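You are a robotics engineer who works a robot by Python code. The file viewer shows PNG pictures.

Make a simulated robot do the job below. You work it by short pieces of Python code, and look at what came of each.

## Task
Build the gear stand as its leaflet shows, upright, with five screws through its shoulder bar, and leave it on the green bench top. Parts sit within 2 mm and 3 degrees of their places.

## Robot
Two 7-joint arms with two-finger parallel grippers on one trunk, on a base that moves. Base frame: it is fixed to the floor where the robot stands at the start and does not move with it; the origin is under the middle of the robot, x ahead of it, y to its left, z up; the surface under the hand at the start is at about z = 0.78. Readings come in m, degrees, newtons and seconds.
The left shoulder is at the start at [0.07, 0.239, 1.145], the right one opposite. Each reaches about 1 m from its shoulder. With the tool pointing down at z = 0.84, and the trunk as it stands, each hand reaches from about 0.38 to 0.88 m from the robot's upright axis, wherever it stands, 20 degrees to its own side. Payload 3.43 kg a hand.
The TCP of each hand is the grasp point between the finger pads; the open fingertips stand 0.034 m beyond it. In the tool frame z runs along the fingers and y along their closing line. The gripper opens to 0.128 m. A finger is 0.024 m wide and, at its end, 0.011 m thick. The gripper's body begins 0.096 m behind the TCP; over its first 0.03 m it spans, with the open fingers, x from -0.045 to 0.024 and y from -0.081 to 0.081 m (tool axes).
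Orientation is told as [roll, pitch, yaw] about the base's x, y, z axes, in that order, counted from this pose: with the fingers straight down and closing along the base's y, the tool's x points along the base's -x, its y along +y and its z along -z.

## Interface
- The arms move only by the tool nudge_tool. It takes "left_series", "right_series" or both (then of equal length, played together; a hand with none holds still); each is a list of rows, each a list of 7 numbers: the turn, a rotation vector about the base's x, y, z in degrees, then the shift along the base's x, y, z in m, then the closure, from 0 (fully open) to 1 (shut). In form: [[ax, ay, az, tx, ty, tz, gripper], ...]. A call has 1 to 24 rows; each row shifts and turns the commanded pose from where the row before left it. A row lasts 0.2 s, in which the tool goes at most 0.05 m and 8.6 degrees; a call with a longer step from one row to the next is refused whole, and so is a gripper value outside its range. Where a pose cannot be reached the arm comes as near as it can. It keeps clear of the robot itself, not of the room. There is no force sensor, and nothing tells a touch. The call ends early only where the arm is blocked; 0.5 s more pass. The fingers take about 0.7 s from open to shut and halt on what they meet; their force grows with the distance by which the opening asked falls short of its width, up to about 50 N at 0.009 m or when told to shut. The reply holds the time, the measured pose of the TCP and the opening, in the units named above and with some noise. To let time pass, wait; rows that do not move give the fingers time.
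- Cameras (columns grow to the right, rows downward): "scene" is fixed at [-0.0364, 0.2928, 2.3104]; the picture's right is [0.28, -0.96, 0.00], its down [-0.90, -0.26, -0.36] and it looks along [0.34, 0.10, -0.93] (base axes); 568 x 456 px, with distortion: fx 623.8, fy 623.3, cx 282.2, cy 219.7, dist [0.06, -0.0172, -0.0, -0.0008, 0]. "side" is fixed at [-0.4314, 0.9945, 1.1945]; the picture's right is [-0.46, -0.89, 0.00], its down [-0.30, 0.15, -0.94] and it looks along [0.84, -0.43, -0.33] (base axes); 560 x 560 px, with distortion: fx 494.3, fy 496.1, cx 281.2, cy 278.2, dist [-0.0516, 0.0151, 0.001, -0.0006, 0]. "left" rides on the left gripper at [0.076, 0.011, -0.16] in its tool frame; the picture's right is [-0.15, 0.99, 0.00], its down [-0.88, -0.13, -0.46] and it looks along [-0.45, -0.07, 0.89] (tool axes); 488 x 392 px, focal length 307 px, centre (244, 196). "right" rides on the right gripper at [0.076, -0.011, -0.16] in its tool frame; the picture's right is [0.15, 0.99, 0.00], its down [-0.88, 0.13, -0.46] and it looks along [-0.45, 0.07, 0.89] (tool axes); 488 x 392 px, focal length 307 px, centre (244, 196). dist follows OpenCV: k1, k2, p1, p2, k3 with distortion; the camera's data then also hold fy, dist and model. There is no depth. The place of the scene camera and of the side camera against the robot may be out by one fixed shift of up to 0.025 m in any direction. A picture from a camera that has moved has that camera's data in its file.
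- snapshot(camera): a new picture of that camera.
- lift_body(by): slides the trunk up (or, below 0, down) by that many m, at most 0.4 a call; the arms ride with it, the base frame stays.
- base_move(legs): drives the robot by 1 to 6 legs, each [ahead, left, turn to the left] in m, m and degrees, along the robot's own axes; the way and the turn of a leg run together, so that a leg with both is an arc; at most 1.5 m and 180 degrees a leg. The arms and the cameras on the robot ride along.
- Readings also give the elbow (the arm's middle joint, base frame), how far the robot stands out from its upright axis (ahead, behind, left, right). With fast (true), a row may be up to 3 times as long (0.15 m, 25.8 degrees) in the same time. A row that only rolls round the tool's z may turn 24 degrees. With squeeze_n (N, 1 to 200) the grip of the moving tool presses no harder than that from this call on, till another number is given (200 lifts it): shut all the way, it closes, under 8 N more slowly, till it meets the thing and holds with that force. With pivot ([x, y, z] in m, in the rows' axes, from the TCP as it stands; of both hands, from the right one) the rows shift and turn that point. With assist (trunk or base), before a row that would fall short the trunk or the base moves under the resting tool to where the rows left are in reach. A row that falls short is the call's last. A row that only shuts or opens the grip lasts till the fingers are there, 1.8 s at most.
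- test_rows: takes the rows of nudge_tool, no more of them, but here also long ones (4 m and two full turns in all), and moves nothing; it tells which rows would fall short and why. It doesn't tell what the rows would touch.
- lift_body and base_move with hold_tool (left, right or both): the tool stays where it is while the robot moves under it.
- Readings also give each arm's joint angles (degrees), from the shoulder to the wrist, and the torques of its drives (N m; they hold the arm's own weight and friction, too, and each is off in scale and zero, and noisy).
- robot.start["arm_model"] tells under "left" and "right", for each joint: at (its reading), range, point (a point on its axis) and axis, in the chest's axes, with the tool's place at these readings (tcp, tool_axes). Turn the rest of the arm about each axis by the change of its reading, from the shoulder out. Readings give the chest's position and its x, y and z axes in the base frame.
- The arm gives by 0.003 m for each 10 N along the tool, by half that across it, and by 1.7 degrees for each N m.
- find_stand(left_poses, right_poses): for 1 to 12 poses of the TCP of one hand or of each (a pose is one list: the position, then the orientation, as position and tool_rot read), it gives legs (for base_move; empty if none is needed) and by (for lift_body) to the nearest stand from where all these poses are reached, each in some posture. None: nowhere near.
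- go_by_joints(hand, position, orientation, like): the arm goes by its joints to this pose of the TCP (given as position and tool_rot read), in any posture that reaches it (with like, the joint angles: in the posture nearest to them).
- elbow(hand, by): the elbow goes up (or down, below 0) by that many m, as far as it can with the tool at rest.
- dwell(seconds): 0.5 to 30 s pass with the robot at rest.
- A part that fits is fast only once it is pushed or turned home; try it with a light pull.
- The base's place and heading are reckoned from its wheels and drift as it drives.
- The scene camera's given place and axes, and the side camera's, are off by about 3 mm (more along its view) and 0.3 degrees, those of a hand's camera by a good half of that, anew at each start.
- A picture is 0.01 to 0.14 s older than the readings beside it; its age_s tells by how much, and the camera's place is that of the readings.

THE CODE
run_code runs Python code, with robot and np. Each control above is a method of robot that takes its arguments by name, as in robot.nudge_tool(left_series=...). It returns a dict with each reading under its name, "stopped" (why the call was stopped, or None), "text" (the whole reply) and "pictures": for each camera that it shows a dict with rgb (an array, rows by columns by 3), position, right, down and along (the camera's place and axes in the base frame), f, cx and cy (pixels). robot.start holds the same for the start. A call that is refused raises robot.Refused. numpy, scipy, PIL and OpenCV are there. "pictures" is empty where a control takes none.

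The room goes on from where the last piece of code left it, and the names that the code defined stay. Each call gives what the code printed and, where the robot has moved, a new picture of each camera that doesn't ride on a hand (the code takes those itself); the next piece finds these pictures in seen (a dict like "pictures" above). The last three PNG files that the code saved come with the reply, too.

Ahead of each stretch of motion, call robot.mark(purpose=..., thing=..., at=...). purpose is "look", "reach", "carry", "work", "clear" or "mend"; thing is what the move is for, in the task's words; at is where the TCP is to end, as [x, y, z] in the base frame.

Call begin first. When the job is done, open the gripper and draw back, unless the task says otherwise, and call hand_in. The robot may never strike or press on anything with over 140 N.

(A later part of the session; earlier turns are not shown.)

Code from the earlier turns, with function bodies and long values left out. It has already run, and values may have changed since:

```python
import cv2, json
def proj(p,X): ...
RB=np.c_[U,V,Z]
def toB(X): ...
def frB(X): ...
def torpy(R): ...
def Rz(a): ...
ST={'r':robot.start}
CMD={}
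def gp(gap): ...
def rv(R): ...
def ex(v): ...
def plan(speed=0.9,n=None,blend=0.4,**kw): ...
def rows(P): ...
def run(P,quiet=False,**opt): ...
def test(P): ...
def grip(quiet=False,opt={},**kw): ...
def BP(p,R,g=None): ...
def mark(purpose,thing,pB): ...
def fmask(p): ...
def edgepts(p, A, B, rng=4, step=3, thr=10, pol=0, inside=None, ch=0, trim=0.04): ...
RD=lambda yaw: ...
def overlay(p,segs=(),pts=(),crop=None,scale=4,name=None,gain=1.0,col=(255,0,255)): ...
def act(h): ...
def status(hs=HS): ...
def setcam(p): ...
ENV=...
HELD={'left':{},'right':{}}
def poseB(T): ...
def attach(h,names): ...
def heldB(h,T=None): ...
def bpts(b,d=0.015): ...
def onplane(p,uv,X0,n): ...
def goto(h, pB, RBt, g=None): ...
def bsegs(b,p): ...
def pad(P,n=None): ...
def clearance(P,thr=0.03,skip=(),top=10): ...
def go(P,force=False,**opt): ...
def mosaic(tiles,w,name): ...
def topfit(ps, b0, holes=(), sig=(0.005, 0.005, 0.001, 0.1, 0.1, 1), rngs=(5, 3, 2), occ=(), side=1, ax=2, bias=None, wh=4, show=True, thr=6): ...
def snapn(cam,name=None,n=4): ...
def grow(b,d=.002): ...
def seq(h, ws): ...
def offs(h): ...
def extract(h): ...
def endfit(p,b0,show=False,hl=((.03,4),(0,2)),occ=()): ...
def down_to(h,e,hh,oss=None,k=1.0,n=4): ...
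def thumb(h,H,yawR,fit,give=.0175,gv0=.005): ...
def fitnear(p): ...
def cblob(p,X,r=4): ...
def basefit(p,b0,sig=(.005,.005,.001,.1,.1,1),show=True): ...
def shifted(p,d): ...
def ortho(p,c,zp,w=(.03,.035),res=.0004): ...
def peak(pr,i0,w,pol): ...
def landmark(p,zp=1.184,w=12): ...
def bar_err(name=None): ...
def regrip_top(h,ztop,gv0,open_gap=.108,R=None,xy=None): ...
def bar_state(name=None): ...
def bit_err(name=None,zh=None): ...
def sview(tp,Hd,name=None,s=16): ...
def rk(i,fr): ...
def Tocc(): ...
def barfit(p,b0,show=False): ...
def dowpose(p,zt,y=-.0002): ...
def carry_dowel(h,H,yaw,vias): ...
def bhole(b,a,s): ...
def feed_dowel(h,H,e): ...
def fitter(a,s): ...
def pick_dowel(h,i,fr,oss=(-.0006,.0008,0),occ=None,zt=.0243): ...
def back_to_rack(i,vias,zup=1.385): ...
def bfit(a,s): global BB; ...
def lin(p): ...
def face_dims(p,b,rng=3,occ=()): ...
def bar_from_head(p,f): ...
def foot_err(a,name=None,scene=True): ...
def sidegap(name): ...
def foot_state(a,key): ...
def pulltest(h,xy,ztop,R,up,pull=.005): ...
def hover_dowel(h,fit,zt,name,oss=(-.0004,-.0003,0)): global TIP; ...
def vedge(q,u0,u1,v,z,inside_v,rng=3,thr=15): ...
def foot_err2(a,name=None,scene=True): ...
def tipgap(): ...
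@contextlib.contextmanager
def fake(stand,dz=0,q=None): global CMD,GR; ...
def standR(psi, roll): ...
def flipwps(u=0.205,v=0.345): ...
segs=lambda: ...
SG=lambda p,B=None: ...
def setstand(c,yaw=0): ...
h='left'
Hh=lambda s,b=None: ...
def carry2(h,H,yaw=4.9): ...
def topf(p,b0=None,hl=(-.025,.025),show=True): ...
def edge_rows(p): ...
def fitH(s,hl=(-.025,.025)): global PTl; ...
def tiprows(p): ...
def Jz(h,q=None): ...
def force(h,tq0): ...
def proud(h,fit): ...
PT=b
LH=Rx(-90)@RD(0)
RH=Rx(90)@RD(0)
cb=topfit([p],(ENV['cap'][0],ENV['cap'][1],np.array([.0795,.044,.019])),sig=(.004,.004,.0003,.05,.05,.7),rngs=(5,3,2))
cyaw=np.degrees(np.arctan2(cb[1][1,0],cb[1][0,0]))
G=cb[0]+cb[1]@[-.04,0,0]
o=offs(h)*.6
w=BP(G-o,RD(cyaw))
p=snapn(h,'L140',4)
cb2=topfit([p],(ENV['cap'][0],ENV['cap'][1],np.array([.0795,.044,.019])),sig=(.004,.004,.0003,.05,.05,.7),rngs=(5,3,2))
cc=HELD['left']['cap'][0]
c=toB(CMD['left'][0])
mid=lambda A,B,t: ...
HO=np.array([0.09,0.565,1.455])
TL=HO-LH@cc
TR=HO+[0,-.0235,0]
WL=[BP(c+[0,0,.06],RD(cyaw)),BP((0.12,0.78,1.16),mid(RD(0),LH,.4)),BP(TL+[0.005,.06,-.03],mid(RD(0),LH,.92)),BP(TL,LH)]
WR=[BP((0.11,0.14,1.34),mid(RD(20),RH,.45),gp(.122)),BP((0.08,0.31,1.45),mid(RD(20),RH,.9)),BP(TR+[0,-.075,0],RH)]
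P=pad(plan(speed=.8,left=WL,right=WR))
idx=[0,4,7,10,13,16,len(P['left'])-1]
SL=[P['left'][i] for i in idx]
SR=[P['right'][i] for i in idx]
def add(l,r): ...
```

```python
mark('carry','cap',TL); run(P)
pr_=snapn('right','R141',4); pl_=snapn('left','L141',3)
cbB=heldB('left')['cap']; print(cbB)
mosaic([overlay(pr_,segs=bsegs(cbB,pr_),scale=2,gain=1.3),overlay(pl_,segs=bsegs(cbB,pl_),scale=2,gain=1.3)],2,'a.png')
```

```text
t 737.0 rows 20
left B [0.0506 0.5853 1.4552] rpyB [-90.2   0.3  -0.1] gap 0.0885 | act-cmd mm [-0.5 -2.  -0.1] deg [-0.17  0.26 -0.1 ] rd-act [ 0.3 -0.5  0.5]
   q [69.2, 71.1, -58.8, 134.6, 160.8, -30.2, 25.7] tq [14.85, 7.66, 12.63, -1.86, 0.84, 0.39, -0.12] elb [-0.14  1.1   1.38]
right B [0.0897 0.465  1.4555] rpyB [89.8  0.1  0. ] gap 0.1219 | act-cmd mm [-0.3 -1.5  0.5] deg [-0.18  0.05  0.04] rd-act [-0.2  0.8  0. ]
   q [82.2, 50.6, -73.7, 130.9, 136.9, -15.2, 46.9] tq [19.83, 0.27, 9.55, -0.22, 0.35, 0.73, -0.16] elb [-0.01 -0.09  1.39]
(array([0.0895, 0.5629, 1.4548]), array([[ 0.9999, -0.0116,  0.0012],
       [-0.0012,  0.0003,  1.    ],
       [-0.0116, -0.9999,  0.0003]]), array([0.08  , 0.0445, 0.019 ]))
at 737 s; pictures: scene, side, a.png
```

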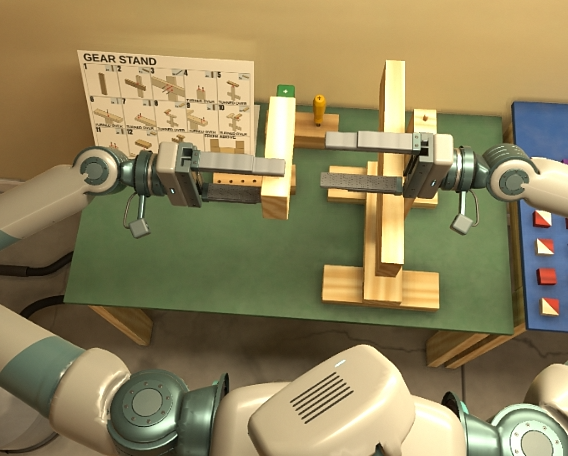

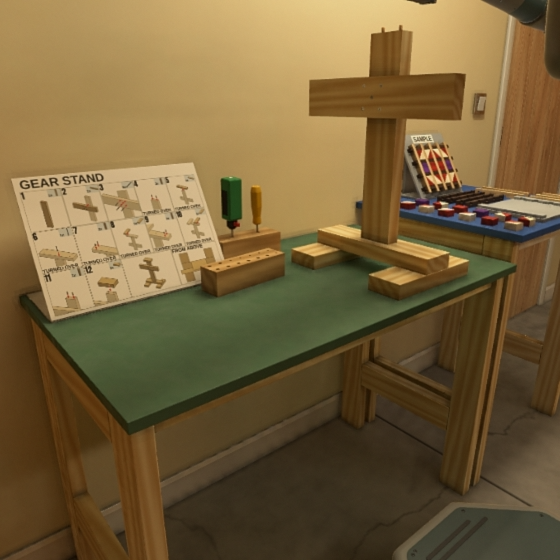

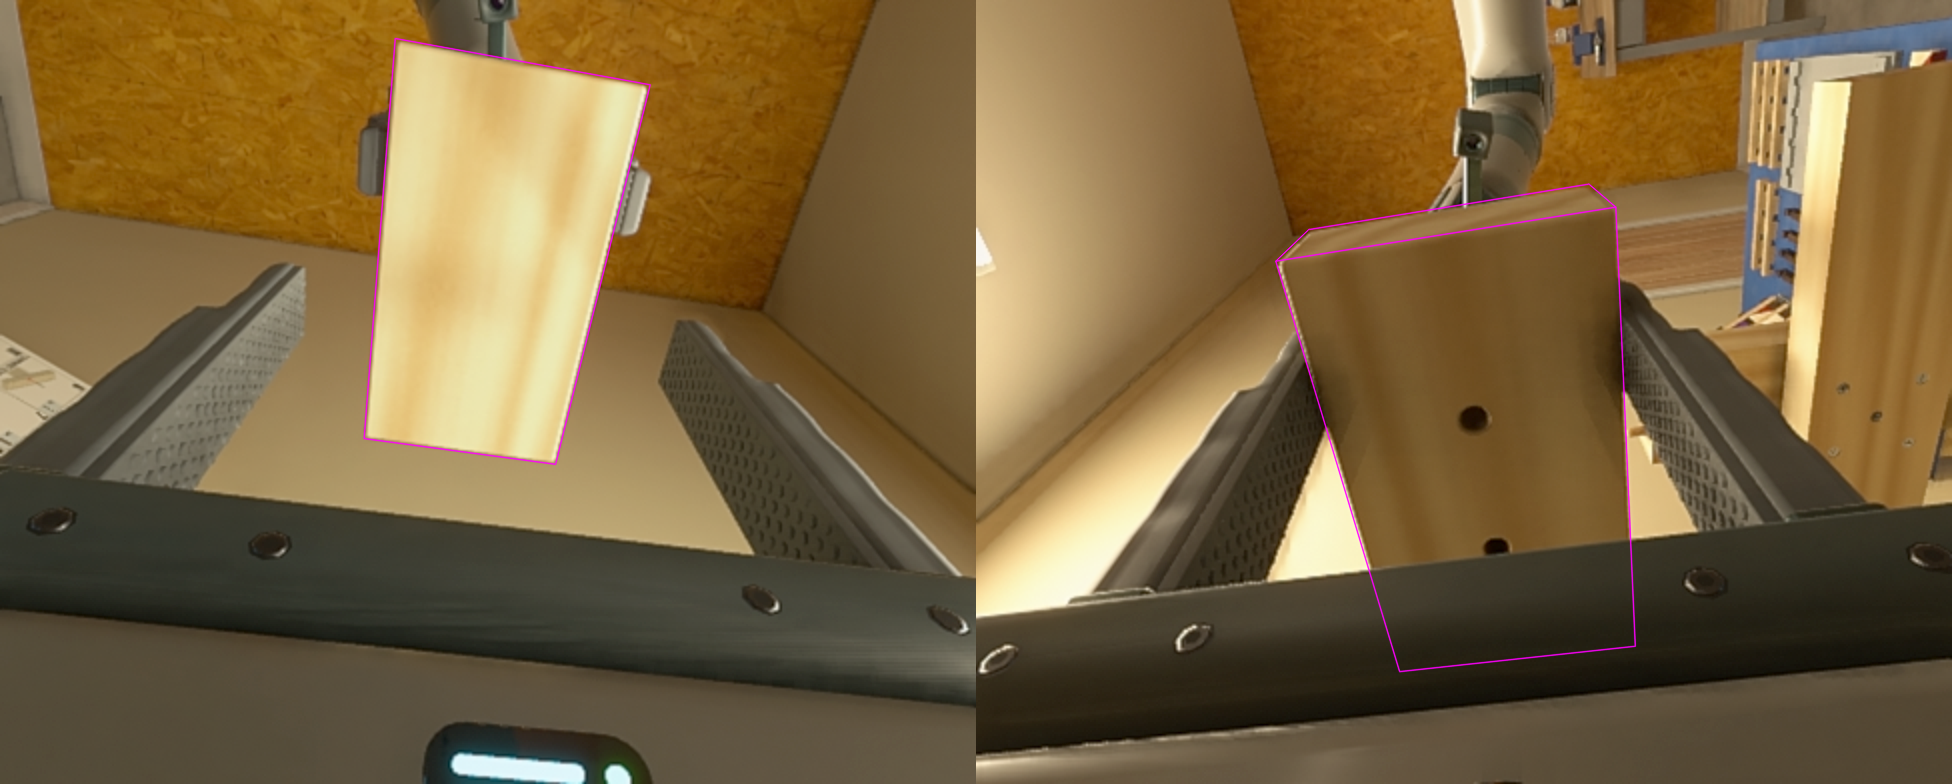

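```python
b0=(cbB[0],cbB[1],np.array([.0795,.044,.019]))
bf=topfit([pr_],b0,side=-1,sig=(.003,.002,.003,.3,.3,.3),rngs=(4,3,2))
tr,Rr=poseB(pr_['tcp']); print('cap in right tool',(bf[0]-tr)@Rr, Rr.T@bf[1])
# tool aligned with the cap: x = -cap x, z = cap z
Rt=np.c_[-bf[1][:,0],-bf[1][:,1],bf[1][:,2]]; print(np.linalg.det(Rt),np.degrees(rv(Rt@RH.T)))
T=bf[0]-Rt[:,2]*.0235; w=goto('right',T,Rt)
mark('reach','cap',T)
P=plan(n=5,right=[w]); clearance(P); test(P); run(P)
pr2=snapn('right','R142',4); cbB=heldB('left')['cap']
bf2=topfit([pr2],bf,side=-1,sig=(.003,.001,.003,.2,.2,.2),rngs=(4,3,2)); tr,Rr=poseB(pr2['tcp']); print('cap in right tool',(bf2[0]-tr)@Rr, Rr.T@bf2[1])
overlay(pr2,segs=bsegs(bf2,pr2),scale=2,name='a.png')
```

```text
face [0.0898 0.5646 1.455 ] d mm [0.3 1.7 0.2] deg [-0.02 -0.   -0.11] bias -0.01 med px 0.05 edges [(0, 77), (1, 50), (2, 75), (3, 40)]
cap in right tool [-0.0002 -0.0001  0.0996] [[-0.9999  0.0107 -0.0038]
 [-0.0107 -0.9999  0.0032]
 [-0.0037  0.0032  1.    ]]
1.0000000000000007 [ 0.0034  0.6622 -0.1767]
right q min [ 82.  39. -89. 129. 132. -15.  47.] max [ 93.  50. -74. 130. 137.  -1.  53.] end [ 93.  39. -89. 129. 132.  -1.  53.] err 0.0001 elbow end [ 0.05 -0.03  1.44]
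near (of 5): r.tip~l.cap 0.016@3; r.tip~l.tip 0.016@5; r.fin~l.cap 0.019@5; r.tip~l.fin 0.022@5; r.fin~l.tip 0.023@5
test: 5 rows: every row is in reach
t 738.7 rows 5
right B [0.0913 0.5429 1.4539] rpyB [90.3  0.7 -0.3] gap 0.1219 | act-cmd mm [ 1.2  0.3 -0.6] deg [ 0.09  0.1  -0.06] rd-act [-0.8 -0.4  1.4]
   q [93.3, 40.1, -88.3, 129.4, 131.2, -1.3, 53.7] tq [22.49, -0.26, 10.03, -0.93, 0.03, 0.8, -0.06] elb [ 0.05 -0.03  1.44]
face [0.0909 0.5665 1.4547] d mm [ 1.1  1.9 -0.3] deg [-0.01 -0.23  0.08] bias 0.18 med px 0.05 edges [(0, 77), (1, 67), (2, 75)]
cap in right tool [0.0005 0.0007 0.0236] [[-1.     -0.0048  0.0031]
 [ 0.0048 -1.     -0.0048]
 [ 0.0031 -0.0048  1.    ]]
at 739 s; pictures: scene, side, a.png
```

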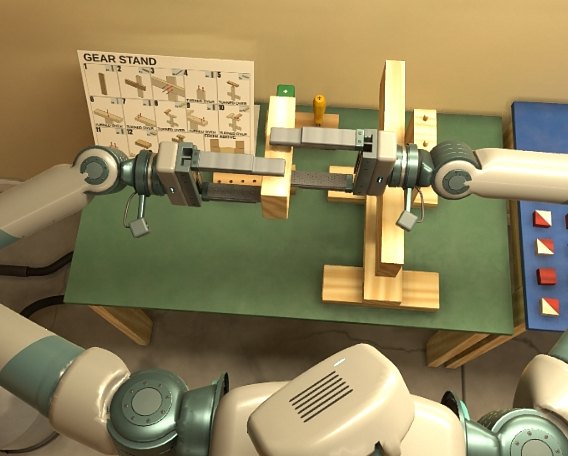

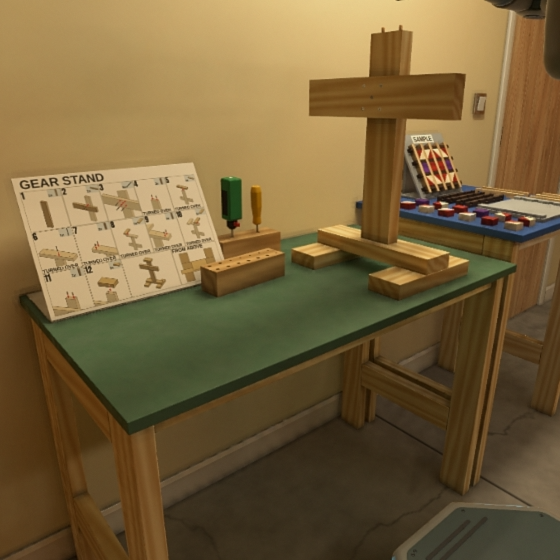

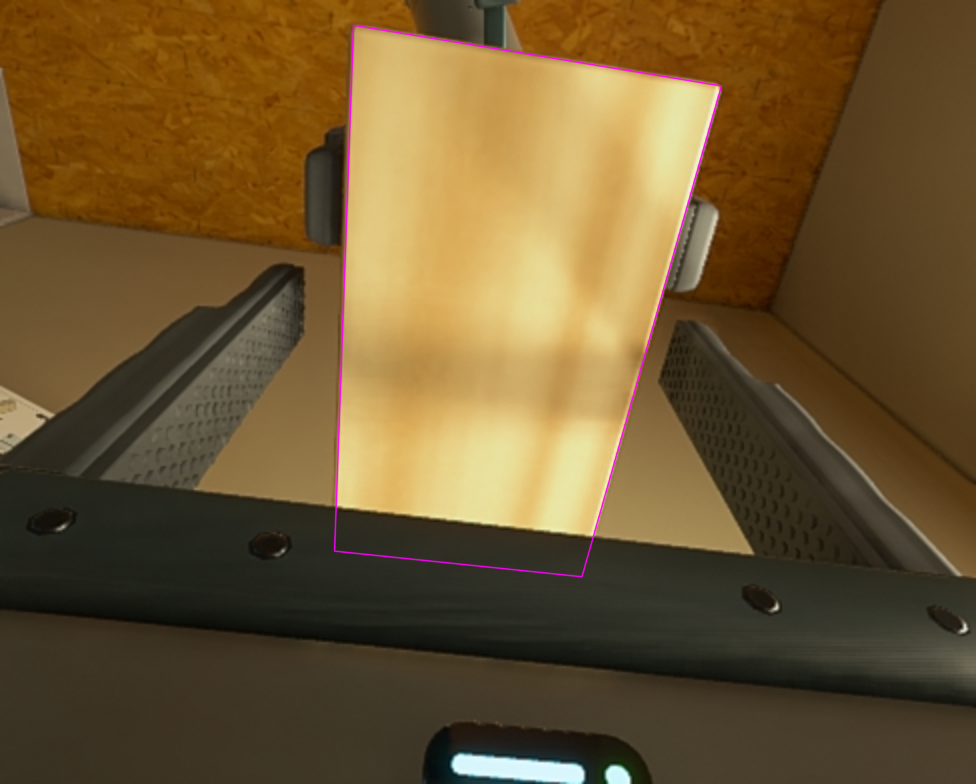

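```python
grip(quiet=True,right=1.0); print(ST['r']['right_finger_gap']); assert .085<ST['r']['right_finger_gap']<.091
mark('clear','cap',TL+[0,.12,0]); grip(quiet=True,left=gp(.12)); status()
pr3=snapn('right','R143',4)
bf3=topfit([pr3],bf2,side=-1,sig=(.002,.0005,.002,.2,.2,.2),rngs=(4,3,2)); tr,Rr=poseB(pr3['tcp']); print('cap in right tool',(bf3[0]-tr)@Rr, Rr.T@bf3[1])
HELD['left']={}; HELD['right']={'cap':((bf3[0]-tr)@Rr,Rr.T@bf3[1],np.array([.08,.0445,.019]))}
h='right'
M=np.array([0.215,0.435,1.43])
WL=[BP(TL+[0,.09,0],LH),BP((0.07,0.80,1.40),mid(LH,RD(0),.4)),BP((0.12,0.87,1.22),mid(LH,RD(0),.85))]
WR=[BP(toB(CMD[h][0])+[0.003,-.02,0.002],RB.T@CMD[h][1]),BP((0.14,0.49,1.46),mid(RH,RD(0),.5)),BP(M,RD(0))]
P=pad(plan(speed=.7,left=WL,right=WR)); clearance(P,thr=.07); test(P)
```

```text
0.0886
left B [0.0506 0.5852 1.4555] rpyB [-90.2  -0.1  -0.1] gap 0.1205 | act-cmd mm [-0.5 -2.2  0.2] deg [-0.17 -0.07 -0.06] rd-act [ 0.3  0.5 -0.1]
   q [69.3, 71.0, -58.9, 134.7, 160.5, -30.0, 25.8] tq [14.69, 8.07, 11.25, -1.36, 0.53, 0.36, -0.04] elb [-0.13  1.09  1.38]
right B [0.0904 0.5425 1.454 ] rpyB [90.   0.8 -0.2] gap 0.0886 | act-cmd mm [ 0.4 -0.1 -0.5] deg [-0.2   0.23  0.01] rd-act [-0.1 -0.2  1.2]
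   q [93.6, 40.1, -88.5, 129.4, 131.3, -1.4, 53.9] tq [24.02, -0.21, 10.58, -0.41, 0.05, 1.4, -0.07] elb [ 0.05 -0.03  1.44]
face [0.09   0.5663 1.4546] d mm [-0.9 -0.2 -0.1] deg [0.01 0.09 0.07] bias 0.27 med px 0.06 edges [(0, 47), (1, 67), (2, 46)]
cap in right tool [0.0006 0.0006 0.0238] [[-1.     -0.0055  0.0032]
 [ 0.0055 -1.      0.0004]
 [ 0.0032  0.0004  1.    ]]
left q min [ 43.  71. -58. 113.  97. -97.  24.] max [ 69.  82. -29. 134. 162. -31.  41.] end [ 56.  72. -44. 115.  97. -97.  41.] err 0.0001 elbow end [-0.15  1.1   1.36]
right q min [  91.   13. -114.   86.  131.  -82.   53.] max [131.  43. -85. 129. 135.  -1.  66.] end [ 131.   13. -114.   86.  131.  -82.   61.] err 0.0000 elbow end [0.03 0.15 1.69]
near (of 17): l.tip~r.cap 0.014@1; r.cap~l.tip 0.014@1; l.tip~r.tip 0.019@1; r.tip~l.tip 0.019@1; l.fin~r.cap 0.041@1; r.cap~l.fin 0.041@1; l.tip~r.fin 0.050@1; r.fin~l.tip 0.050@1; l.fin~r.tip 0.051@1; r.tip~l.fin 0.051@1
test: 17 rows: every row is in reach
at 741 s; pictures: scene, side
```

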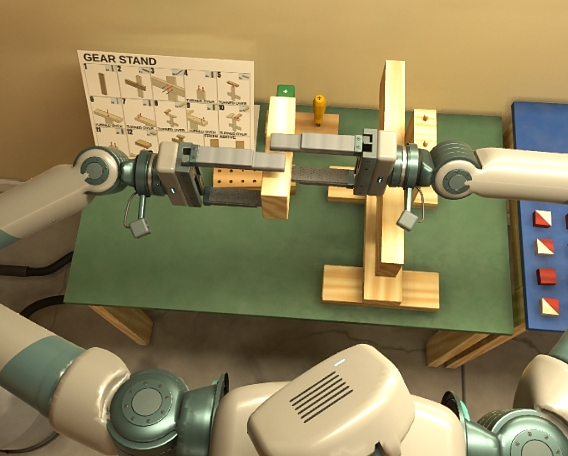

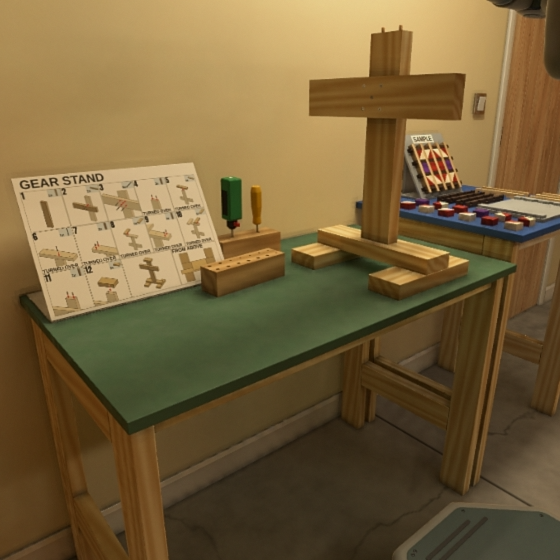

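```python
def fakepic(h,t,R,gap):
    p=dict(rgb=np.zeros((392,488,3),np.uint8),cam=h,tcp=(frB(t),RB@R),gap=gap,f=pr3['f'],cx=pr3['cx'],cy=pr3['cy']); return setcam(p)
T_=[]
for M in ((0.215,0.435,1.43),(0.235,0.43,1.42),(0.215,0.45,1.41),(0.215,0.42,1.41)):
    p=fakepic('right',np.array(M),RD(0),.0886); p['rgb'][fmask(p)]=90
    cb_=heldB('right',(np.array(M),RD(0)))['cap']; cv2.fillConvexPoly(p['rgb'],cv2.convexHull(np.round(proj(p,frB(bpts(cb_)))).astype(np.int32)),(160,130,60))
    T_.append(overlay(p,segs=bsegs(PT,p),pts=[frB(Hh(s)) for s in (-.025,.025)],scale=1))
mosaic(T_,2,'a.png')
```

```text
at 741 s; pictures: a.png
```

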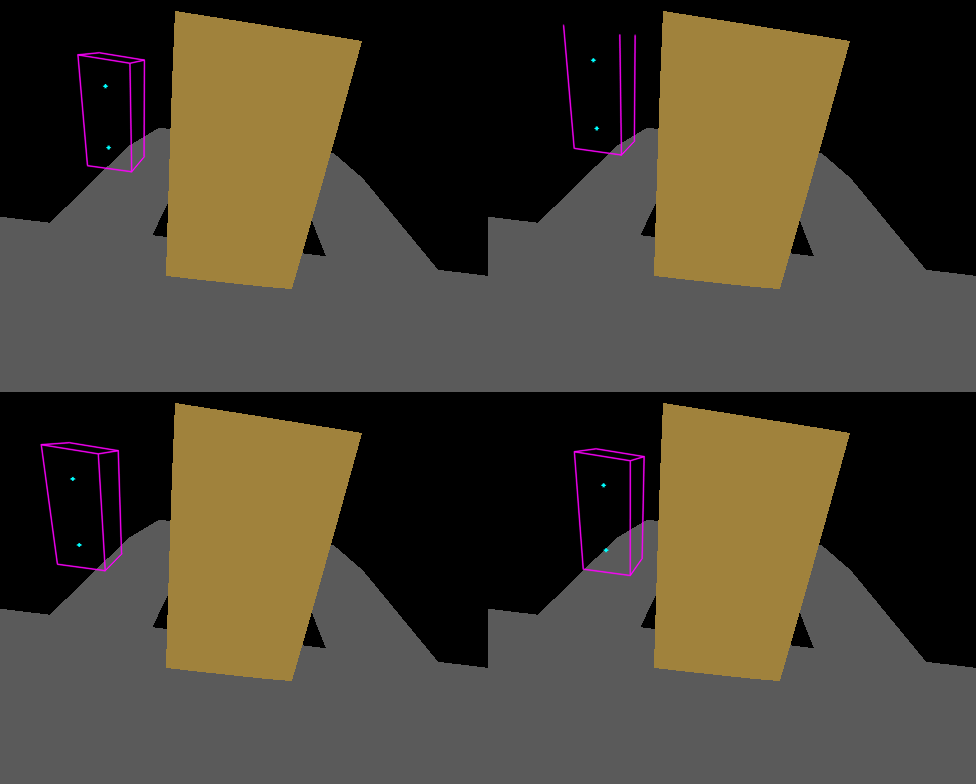

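```python
M=np.array([0.218,0.425,1.42]); mark('carry','cap',(0.215,0.323,1.382))
WL=[BP(TL+[0,.09,0],LH),BP((0.10,0.70,1.38),LH)]
WR=[BP(toB(CMD[h][0])+[0.003,-.02,0.002],RB.T@CMD[h][1]),BP((0.14,0.485,1.455),mid(RH,RD(0),.5)),BP(M,RD(0))]
P=pad(plan(speed=.7,left=WL,right=WR))
Pl=plan(n=9,left=WL); P=pad({'left':Pl['left'],'right':P['right']})
go(P)
p=snapn(h,'R144',6); t,R=poseB(p['tcp'])
cbR=heldB('right')['cap']
PTr=topfit([p],PT,sig=(.005,.005,.001,.1,.1,1),rngs=(7,3,2),occ=[grow(cbR,.003)]); print(face_dims(lin(p),PTr))
cf=topfit([p],(cbR[0],cbR[1],np.array([.0795,.044,.019])),side=-1,sig=(.002,.002,.0005,.2,.2,.3),rngs=(4,3,2)); print('cap in tool',(cf[0]-t)@R,(R.T@cf[1]).round(4))
overlay(p,segs=bsegs(PTr,p)+bsegs(cf,p),pts=[frB(Hh(s,PTr)+[0,0,z]) for s in (-.025,.025) for z in (0,.0135)],scale=2,name='a.png')
overlay(p,segs=bsegs(PTr,p),pts=[frB(Hh(s,PTr)+[0,0,z]) for s in (-.025,.025) for z in (0,.0135)],crop=(60,30,190,190),scale=6,name='b.png')
```

```text
left q min [ 31.  71. -58. 117. 159. -56.  16.] max [ 69.  75. -23. 134. 162. -31.  25.] end [ 31.  71. -26. 117. 159. -56.  16.] err 0.0001 elbow end [-0.19  1.1   1.31]
right q min [  91.   14. -115.   87.  130.  -82.   53.] max [130.  43. -85. 129. 134.  -1.  66.] end [ 130.   14. -115.   87.  130.  -82.   61.] err 0.0000 elbow end [0.03 0.14 1.68]
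near (of 17): l.tip~r.cap 0.014@1; r.cap~l.tip 0.014@1; l.tip~r.tip 0.018@1; r.tip~l.tip 0.018@1
test: 17 rows: every row is in reach
t 745.1 rows 17
left B [0.0982 0.6996 1.3806] rpyB [-90.2  -0.   -0.1] gap 0.1205 | act-cmd mm [-1.8 -0.4  0.6] deg [-0.18 -0.02 -0.1 ] rd-act [-0.1  0.3 -0.2]
   q [27.2, 67.2, -17.6, 118.1, 154.0, -57.2, 22.6] tq [12.4, 21.95, 12.38, -0.19, 0.96, 0.22, -0.07] elb [-0.19  1.09  1.28]
right B [0.22   0.4254 1.4204] rpyB [-0.2  0.1 -0.1] gap 0.0886 | act-cmd mm [2.  0.4 0.4] deg [-0.21  0.07 -0.1 ] rd-act [0.2 0.8 0.2]
   q [130.5, 14.7, -114.3, 87.9, 129.5, -82.0, 61.4] tq [26.28, 2.09, 8.29, -5.18, -0.02, -0.19, -0.2] elb [0.03 0.14 1.69]
face [0.2163 0.3226 1.3208] d mm [1.7 0.4 0.5] deg [ 0.   -0.01  0.13] bias 0.24 med px 0.05 edges [(0, 32), (1, 25), (2, 47), (3, 3)]
[   nan -44.62  19.1  -19.09]
face [0.2191 0.4251 1.3967] d mm [-0.3 -0.8  0.2] deg [0.02 1.11 0.05] bias 0.27 med px 0.19 edges [(0, 29), (1, 67), (2, 46)]
cap in tool [ 0.0008 -0.0002  0.0236] [[-0.9997 -0.0065  0.0225]
 [ 0.0065 -1.      0.0007]
 [ 0.0225  0.0009  0.9997]]
at 745 s; pictures: scene, side, a.png, b.png
```

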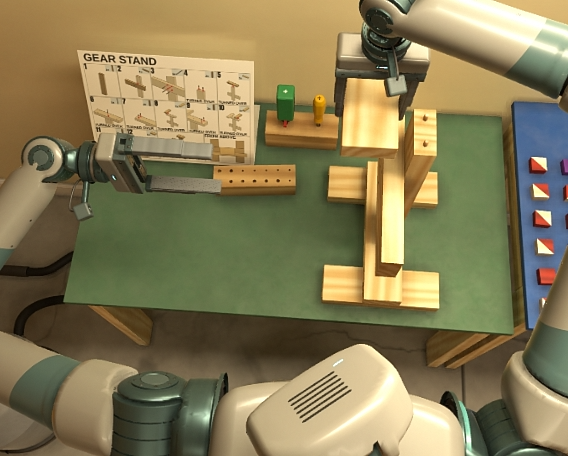

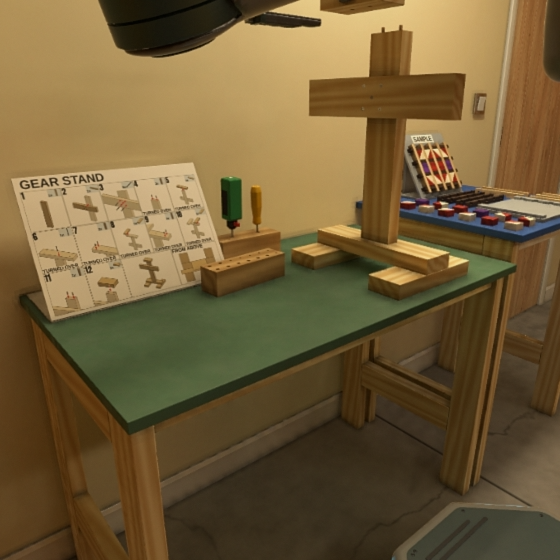

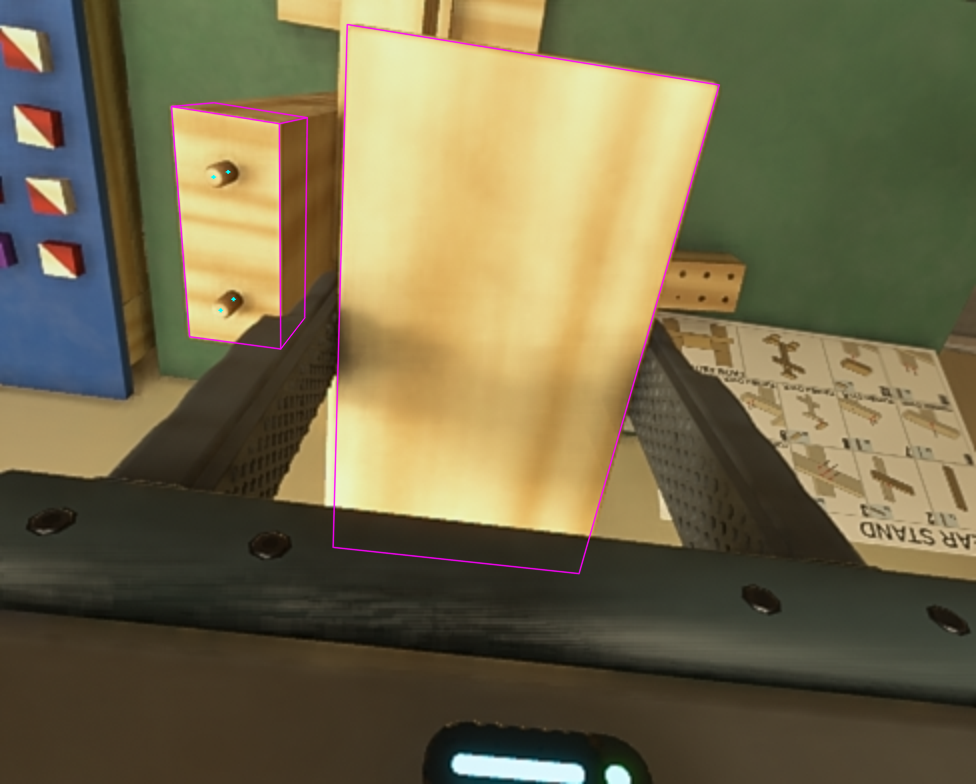

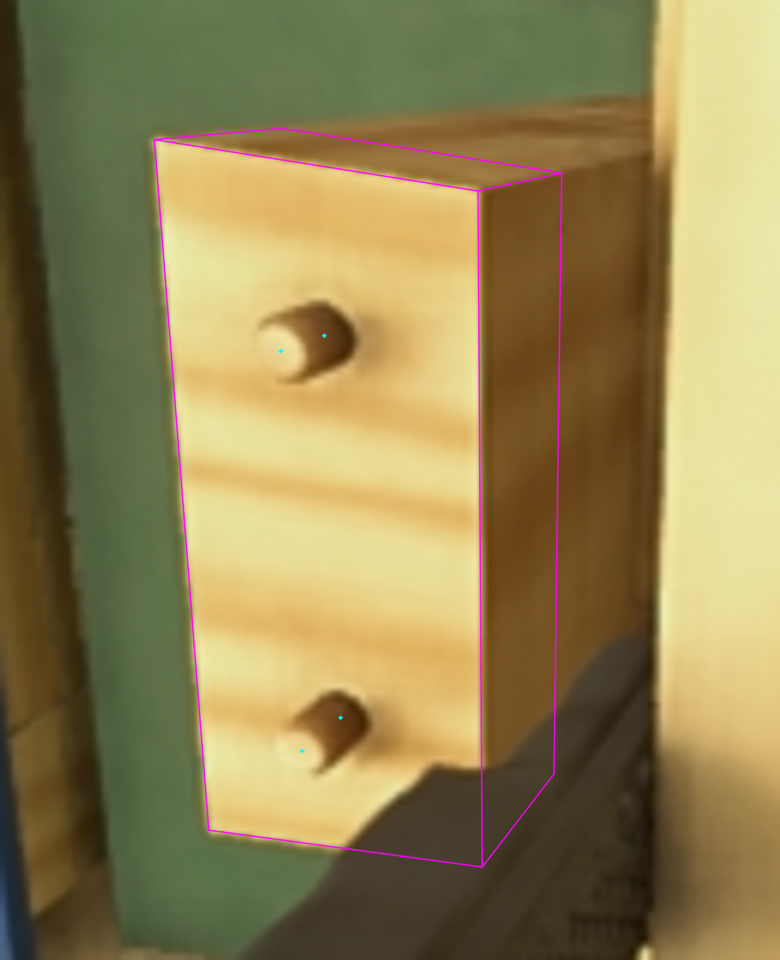

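```python
def capbox(p): 
    t,R=poseB(p['tcp']); c,Rl,hs=HELD['right']['cap']; F=np.diag([1,-1,-1.]); return (t+R@c,R@Rl@F,np.array([.0795,.044,.019]))
for pp in (pr3,p):
    b_=capbox(pp); c_,R_,hs=b_
    for k,s in ((1,1),(1,-1),(0,-1)):
        o=1-k; A=np.zeros(3);B=np.zeros(3); A[k]=B[k]=s*hs[k]; A[o]=-hs[o]; B[o]=hs[o]; A[2]=B[2]=hs[2]
        q=lin(pp); uv=edgepts(q,frB(c_+R_@A),frB(c_+R_@B),2,step=8,thr=6,pol=1,inside=frB(c_+R_@[0,0,hs[2]]),trim=.03)
        X=(toB(onplane(q,uv,frB(c_+R_@[0,0,hs[2]]),RB@R_[:,2]))-c_)@R_; print(k,s,[(int(x[o]*1000),round(x[k]*1000,1)) for x in X])
pl=snapn('left','L144',5); ps=snapn('side','D144',5); pc=snapn('scene','S144',5)
cbR=heldB('right')['cap']
overlay(pl,segs=bsegs(cbR,pl)+bsegs(PTr,pl),crop=(150,100,380,300),scale=4,name='a.png',gain=1.2)
overlay(ps,segs=bsegs(cbR,ps)+bsegs(PTr,ps),crop=(300,0,440,70),scale=8,name='b.png')
overlay(pc,segs=bsegs(cbR,pc)+bsegs(PTr,pc),crop=(325,60,455,175),scale=8,name='c.png')
```

```text
1 1 [(-74, np.float64(44.1)), (-70, np.float64(44.1)), (-67, np.float64(44.1)), (-63, np.float64(44.1)), (-59, np.float64(44.0)), (-55, np.float64(44.1)), (-50, np.float64(44.1)), (-46, np.float64(44.0)), (-41, np.float64(44.0)), (-37, np.float64(44.1)), (-32, np.float64(44.1)), (-28, np.float64(44.1)), (22, np.float64(44.1)), (28, np.float64(44.1)), (35, np.float64(44.1)), (42, np.float64(44.1))]
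1 -1 [(-74, np.float64(-43.9)), (-70, np.float64(-44.0)), (-67, np.float64(-44.0)), (-63, np.float64(-44.0)), (-59, np.float64(-44.1)), (-55, np.float64(-44.1)), (-52, np.float64(-44.1)), (-47, np.float64(-44.1)), (-43, np.float64(-44.1)), (-38, np.float64(-44.0)), (-34, np.float64(-44.0)), (-29, np.float64(-44.0)), (-25, np.float64(-44.0)), (24, np.float64(-44.0)), (30, np.float64(-44.1)), (36, np.float64(-44.1)), (43, np.float64(-44.1))]
0 -1 [(-41, np.float64(-79.5)), (-37, np.float64(-79.5)), (-33, np.float64(-79.5)), (-30, np.float64(-79.5)), (-26, np.float64(-79.6)), (-22, np.float64(-79.7)), (-18, np.float64(-79.7)), (-15, np.float64(-79.6)), (-11, np.float64(-79.6)), (-7, np.float64(-79.3)), (-3, np.float64(-79.3)), (1, np.float64(-79.4)), (5, np.float64(-79.5)), (9, np.float64(-79.6)), (13, np.float64(-79.6)), (17, np.float64(-79.5)), (21, np.float64(-79.5)), (25, np.float64(-79.6)), (30, np.float64(-79.6)), (34, np.float64(-79.6)), (38, np.float64(-79.6))]
1 1 [(-74, np.float64(43.7)), (-71, np.float64(43.6)), (-67, np.float64(43.6)), (-63, np.float64(43.6)), (-59, np.float64(43.6)), (-55, np.float64(43.6)), (-50, np.float64(43.6)), (-46, np.float64(43.6)), (-41, np.float64(43.6)), (-37, np.float64(43.6)), (-32, np.float64(43.3)), (-28, np.float64(43.4)), (22, np.float64(43.0)), (28, np.float64(42.9)), (35, np.float64(42.8)), (42, np.float64(43.1))]
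1 -1 [(-74, np.float64(-44.8)), (-70, np.float64(-44.7)), (24, np.float64(-44.4))]
0 -1 [(-41, np.float64(-79.1)), (-37, np.float64(-79.2)), (-33, np.float64(-79.3)), (-30, np.float64(-79.2)), (-26, np.float64(-79.7)), (-22, np.float64(-79.4)), (-18, np.float64(-79.6)), (-15, np.float64(-79.3)), (-11, np.float64(-79.3)), (-7, np.float64(-79.2)), (-3, np.float64(-79.2)), (1, np.float64(-79.7)), (5, np.float64(-79.7)), (9, np.float64(-79.7)), (13, np.float64(-79.7)), (17, np.float64(-79.7)), (21, np.float64(-79.7)), (25, np.float64(-79.7)), (30, np.float64(-79.7)), (34, np.float64(-79.7)), (38, np.float64(-79.7))]
at 745 s; pictures: a.png, b.png, c.png
```

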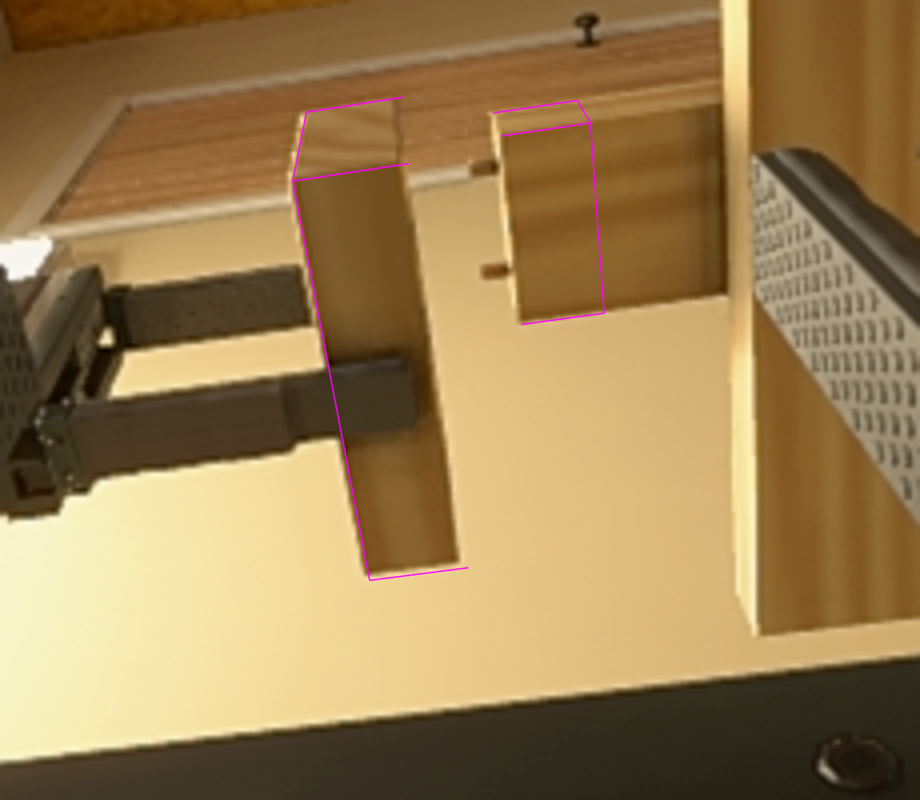

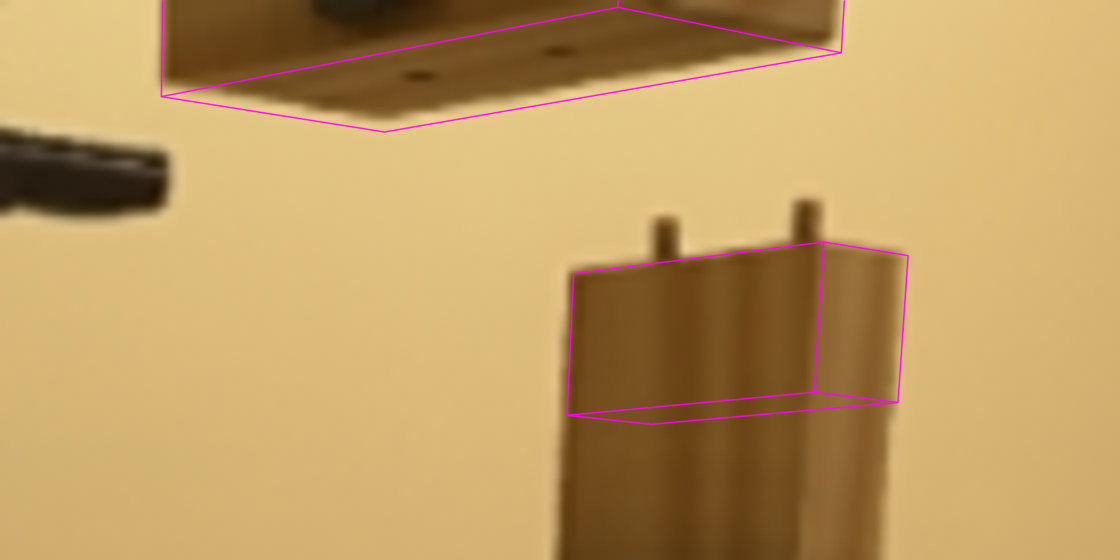

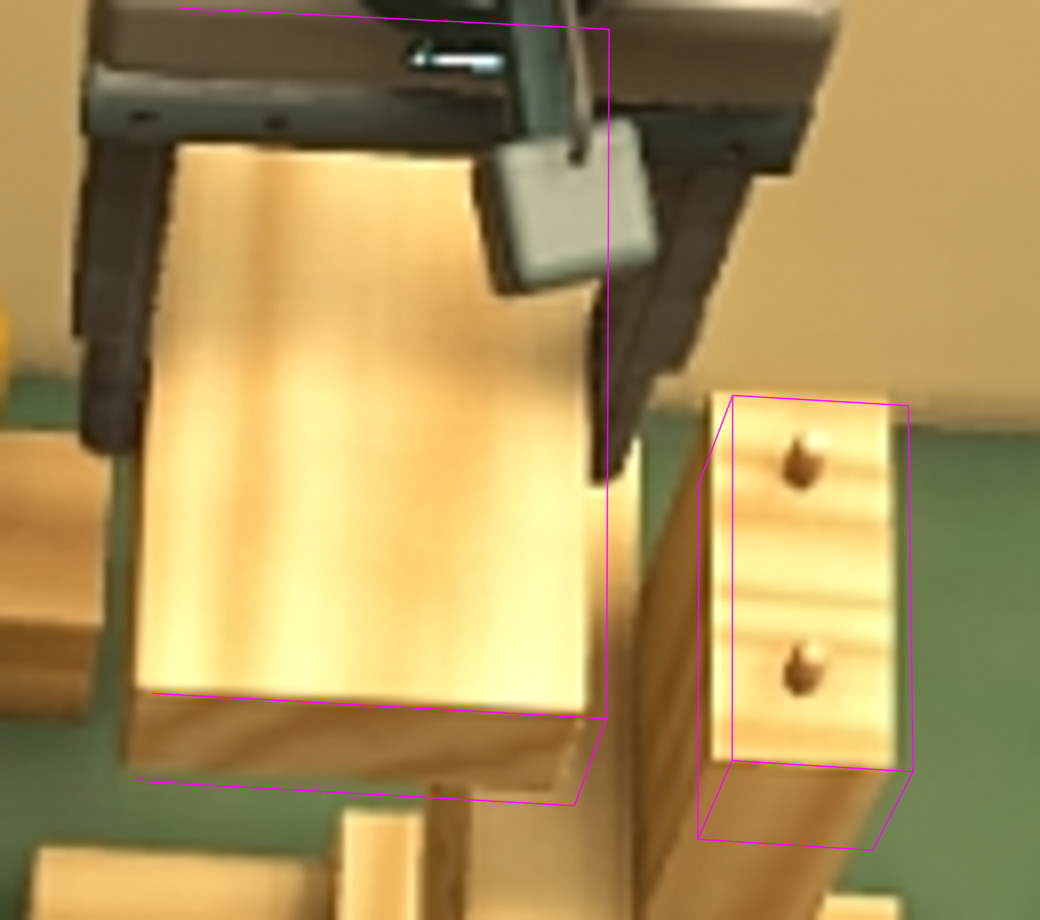

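```python
c,Rl,hs=HELD['right']['cap']; HELD['right']['cap']=(np.array([.0001,.0001,.0235]),Rl,np.array([.08,.0445,.0185]))
pyaw=np.degrees(np.arctan2(PTr[1][1,0],PTr[1][0,0])); print(pyaw, np.degrees(np.arctan2(PT[1][1,0],PT[1][0,0])))
Rcap=Rz(0.0)@np.diag([1,-1,-1.]); Rt=Rcap@Rl.T; print(torpy(Rt))
Ct=np.array([0.2163,0.3226,1.400-.0235]); Tt=Ct-Rt@HELD['right']['cap'][0]; print(Tt)
w=BP(Tt-[.0005,-.0005,0],Rt); w=(w[0],CMD[h][1]@act(h)[1].T@w[1]); w=(w[0],ex(rv(w[1]@(RB@Rt).T)*.6)@RB@Rt,None)
P=plan(n=7,right=[(w[0]+RB@np.array([0,.012,.016]),w[1],None),w]); clearance(P); run(P)
pl=snapn('left','L145',5); ps=snapn('side','D145',5); pc=snapn('scene','S145',5); p=snapn(h,'R145',4)
cbR=heldB('right')['cap']; print(cbR)
overlay(pl,segs=bsegs(cbR,pl)+bsegs(PTr,pl),crop=(190,90,340,250),scale=6,name='a.png',gain=1.2)
overlay(ps,crop=(330,0,450,60),scale=10,name='b.png')
overlay(pc,segs=bsegs(cbR,pc),crop=(375,60,485,175),scale=8,name='c.png')
```

```text
-0.1339617215113466 -0.26614307168823365
[-0.022  -0.1818 -0.3139]
[0.2163 0.3225 1.4   ]
right q min [ 130.   14. -118.   87.  125.  -82.   57.] max [ 131.   26. -114.   96.  130.  -81.   61.] end [ 131.   26. -118.   96.  125.  -81.   57.] err 0.0001 elbow end [0.01 0.05 1.67]
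near (of 7): r.cap~dowF 0.007@7; r.cap~dowN 0.007@7; r.cap~post 0.018@7
t 747.0 rows 7
right B [0.2144 0.3224 1.4004] rpyB [-0.2  0.1 -0. ] gap 0.0886 | act-cmd mm [-1.4 -0.6  0.4] deg [-0.29  0.29  0.23] rd-act [-0.7 -0.5  0.3]
   q [131.4, 27.0, -117.6, 96.7, 125.4, -81.4, 57.7] tq [25.21, -2.49, 8.63, -4.43, -0.15, 0.04, -0.18] elb [0.   0.05 1.67]
(array([0.2143, 0.3225, 1.3769]), array([[ 1.    ,  0.005 , -0.0043],
       [ 0.005 , -1.    , -0.0028],
       [-0.0043,  0.0027, -1.    ]]), array([0.08  , 0.0445, 0.0185]))
at 747 s; pictures: scene, side, a.png, b.png, c.png
```

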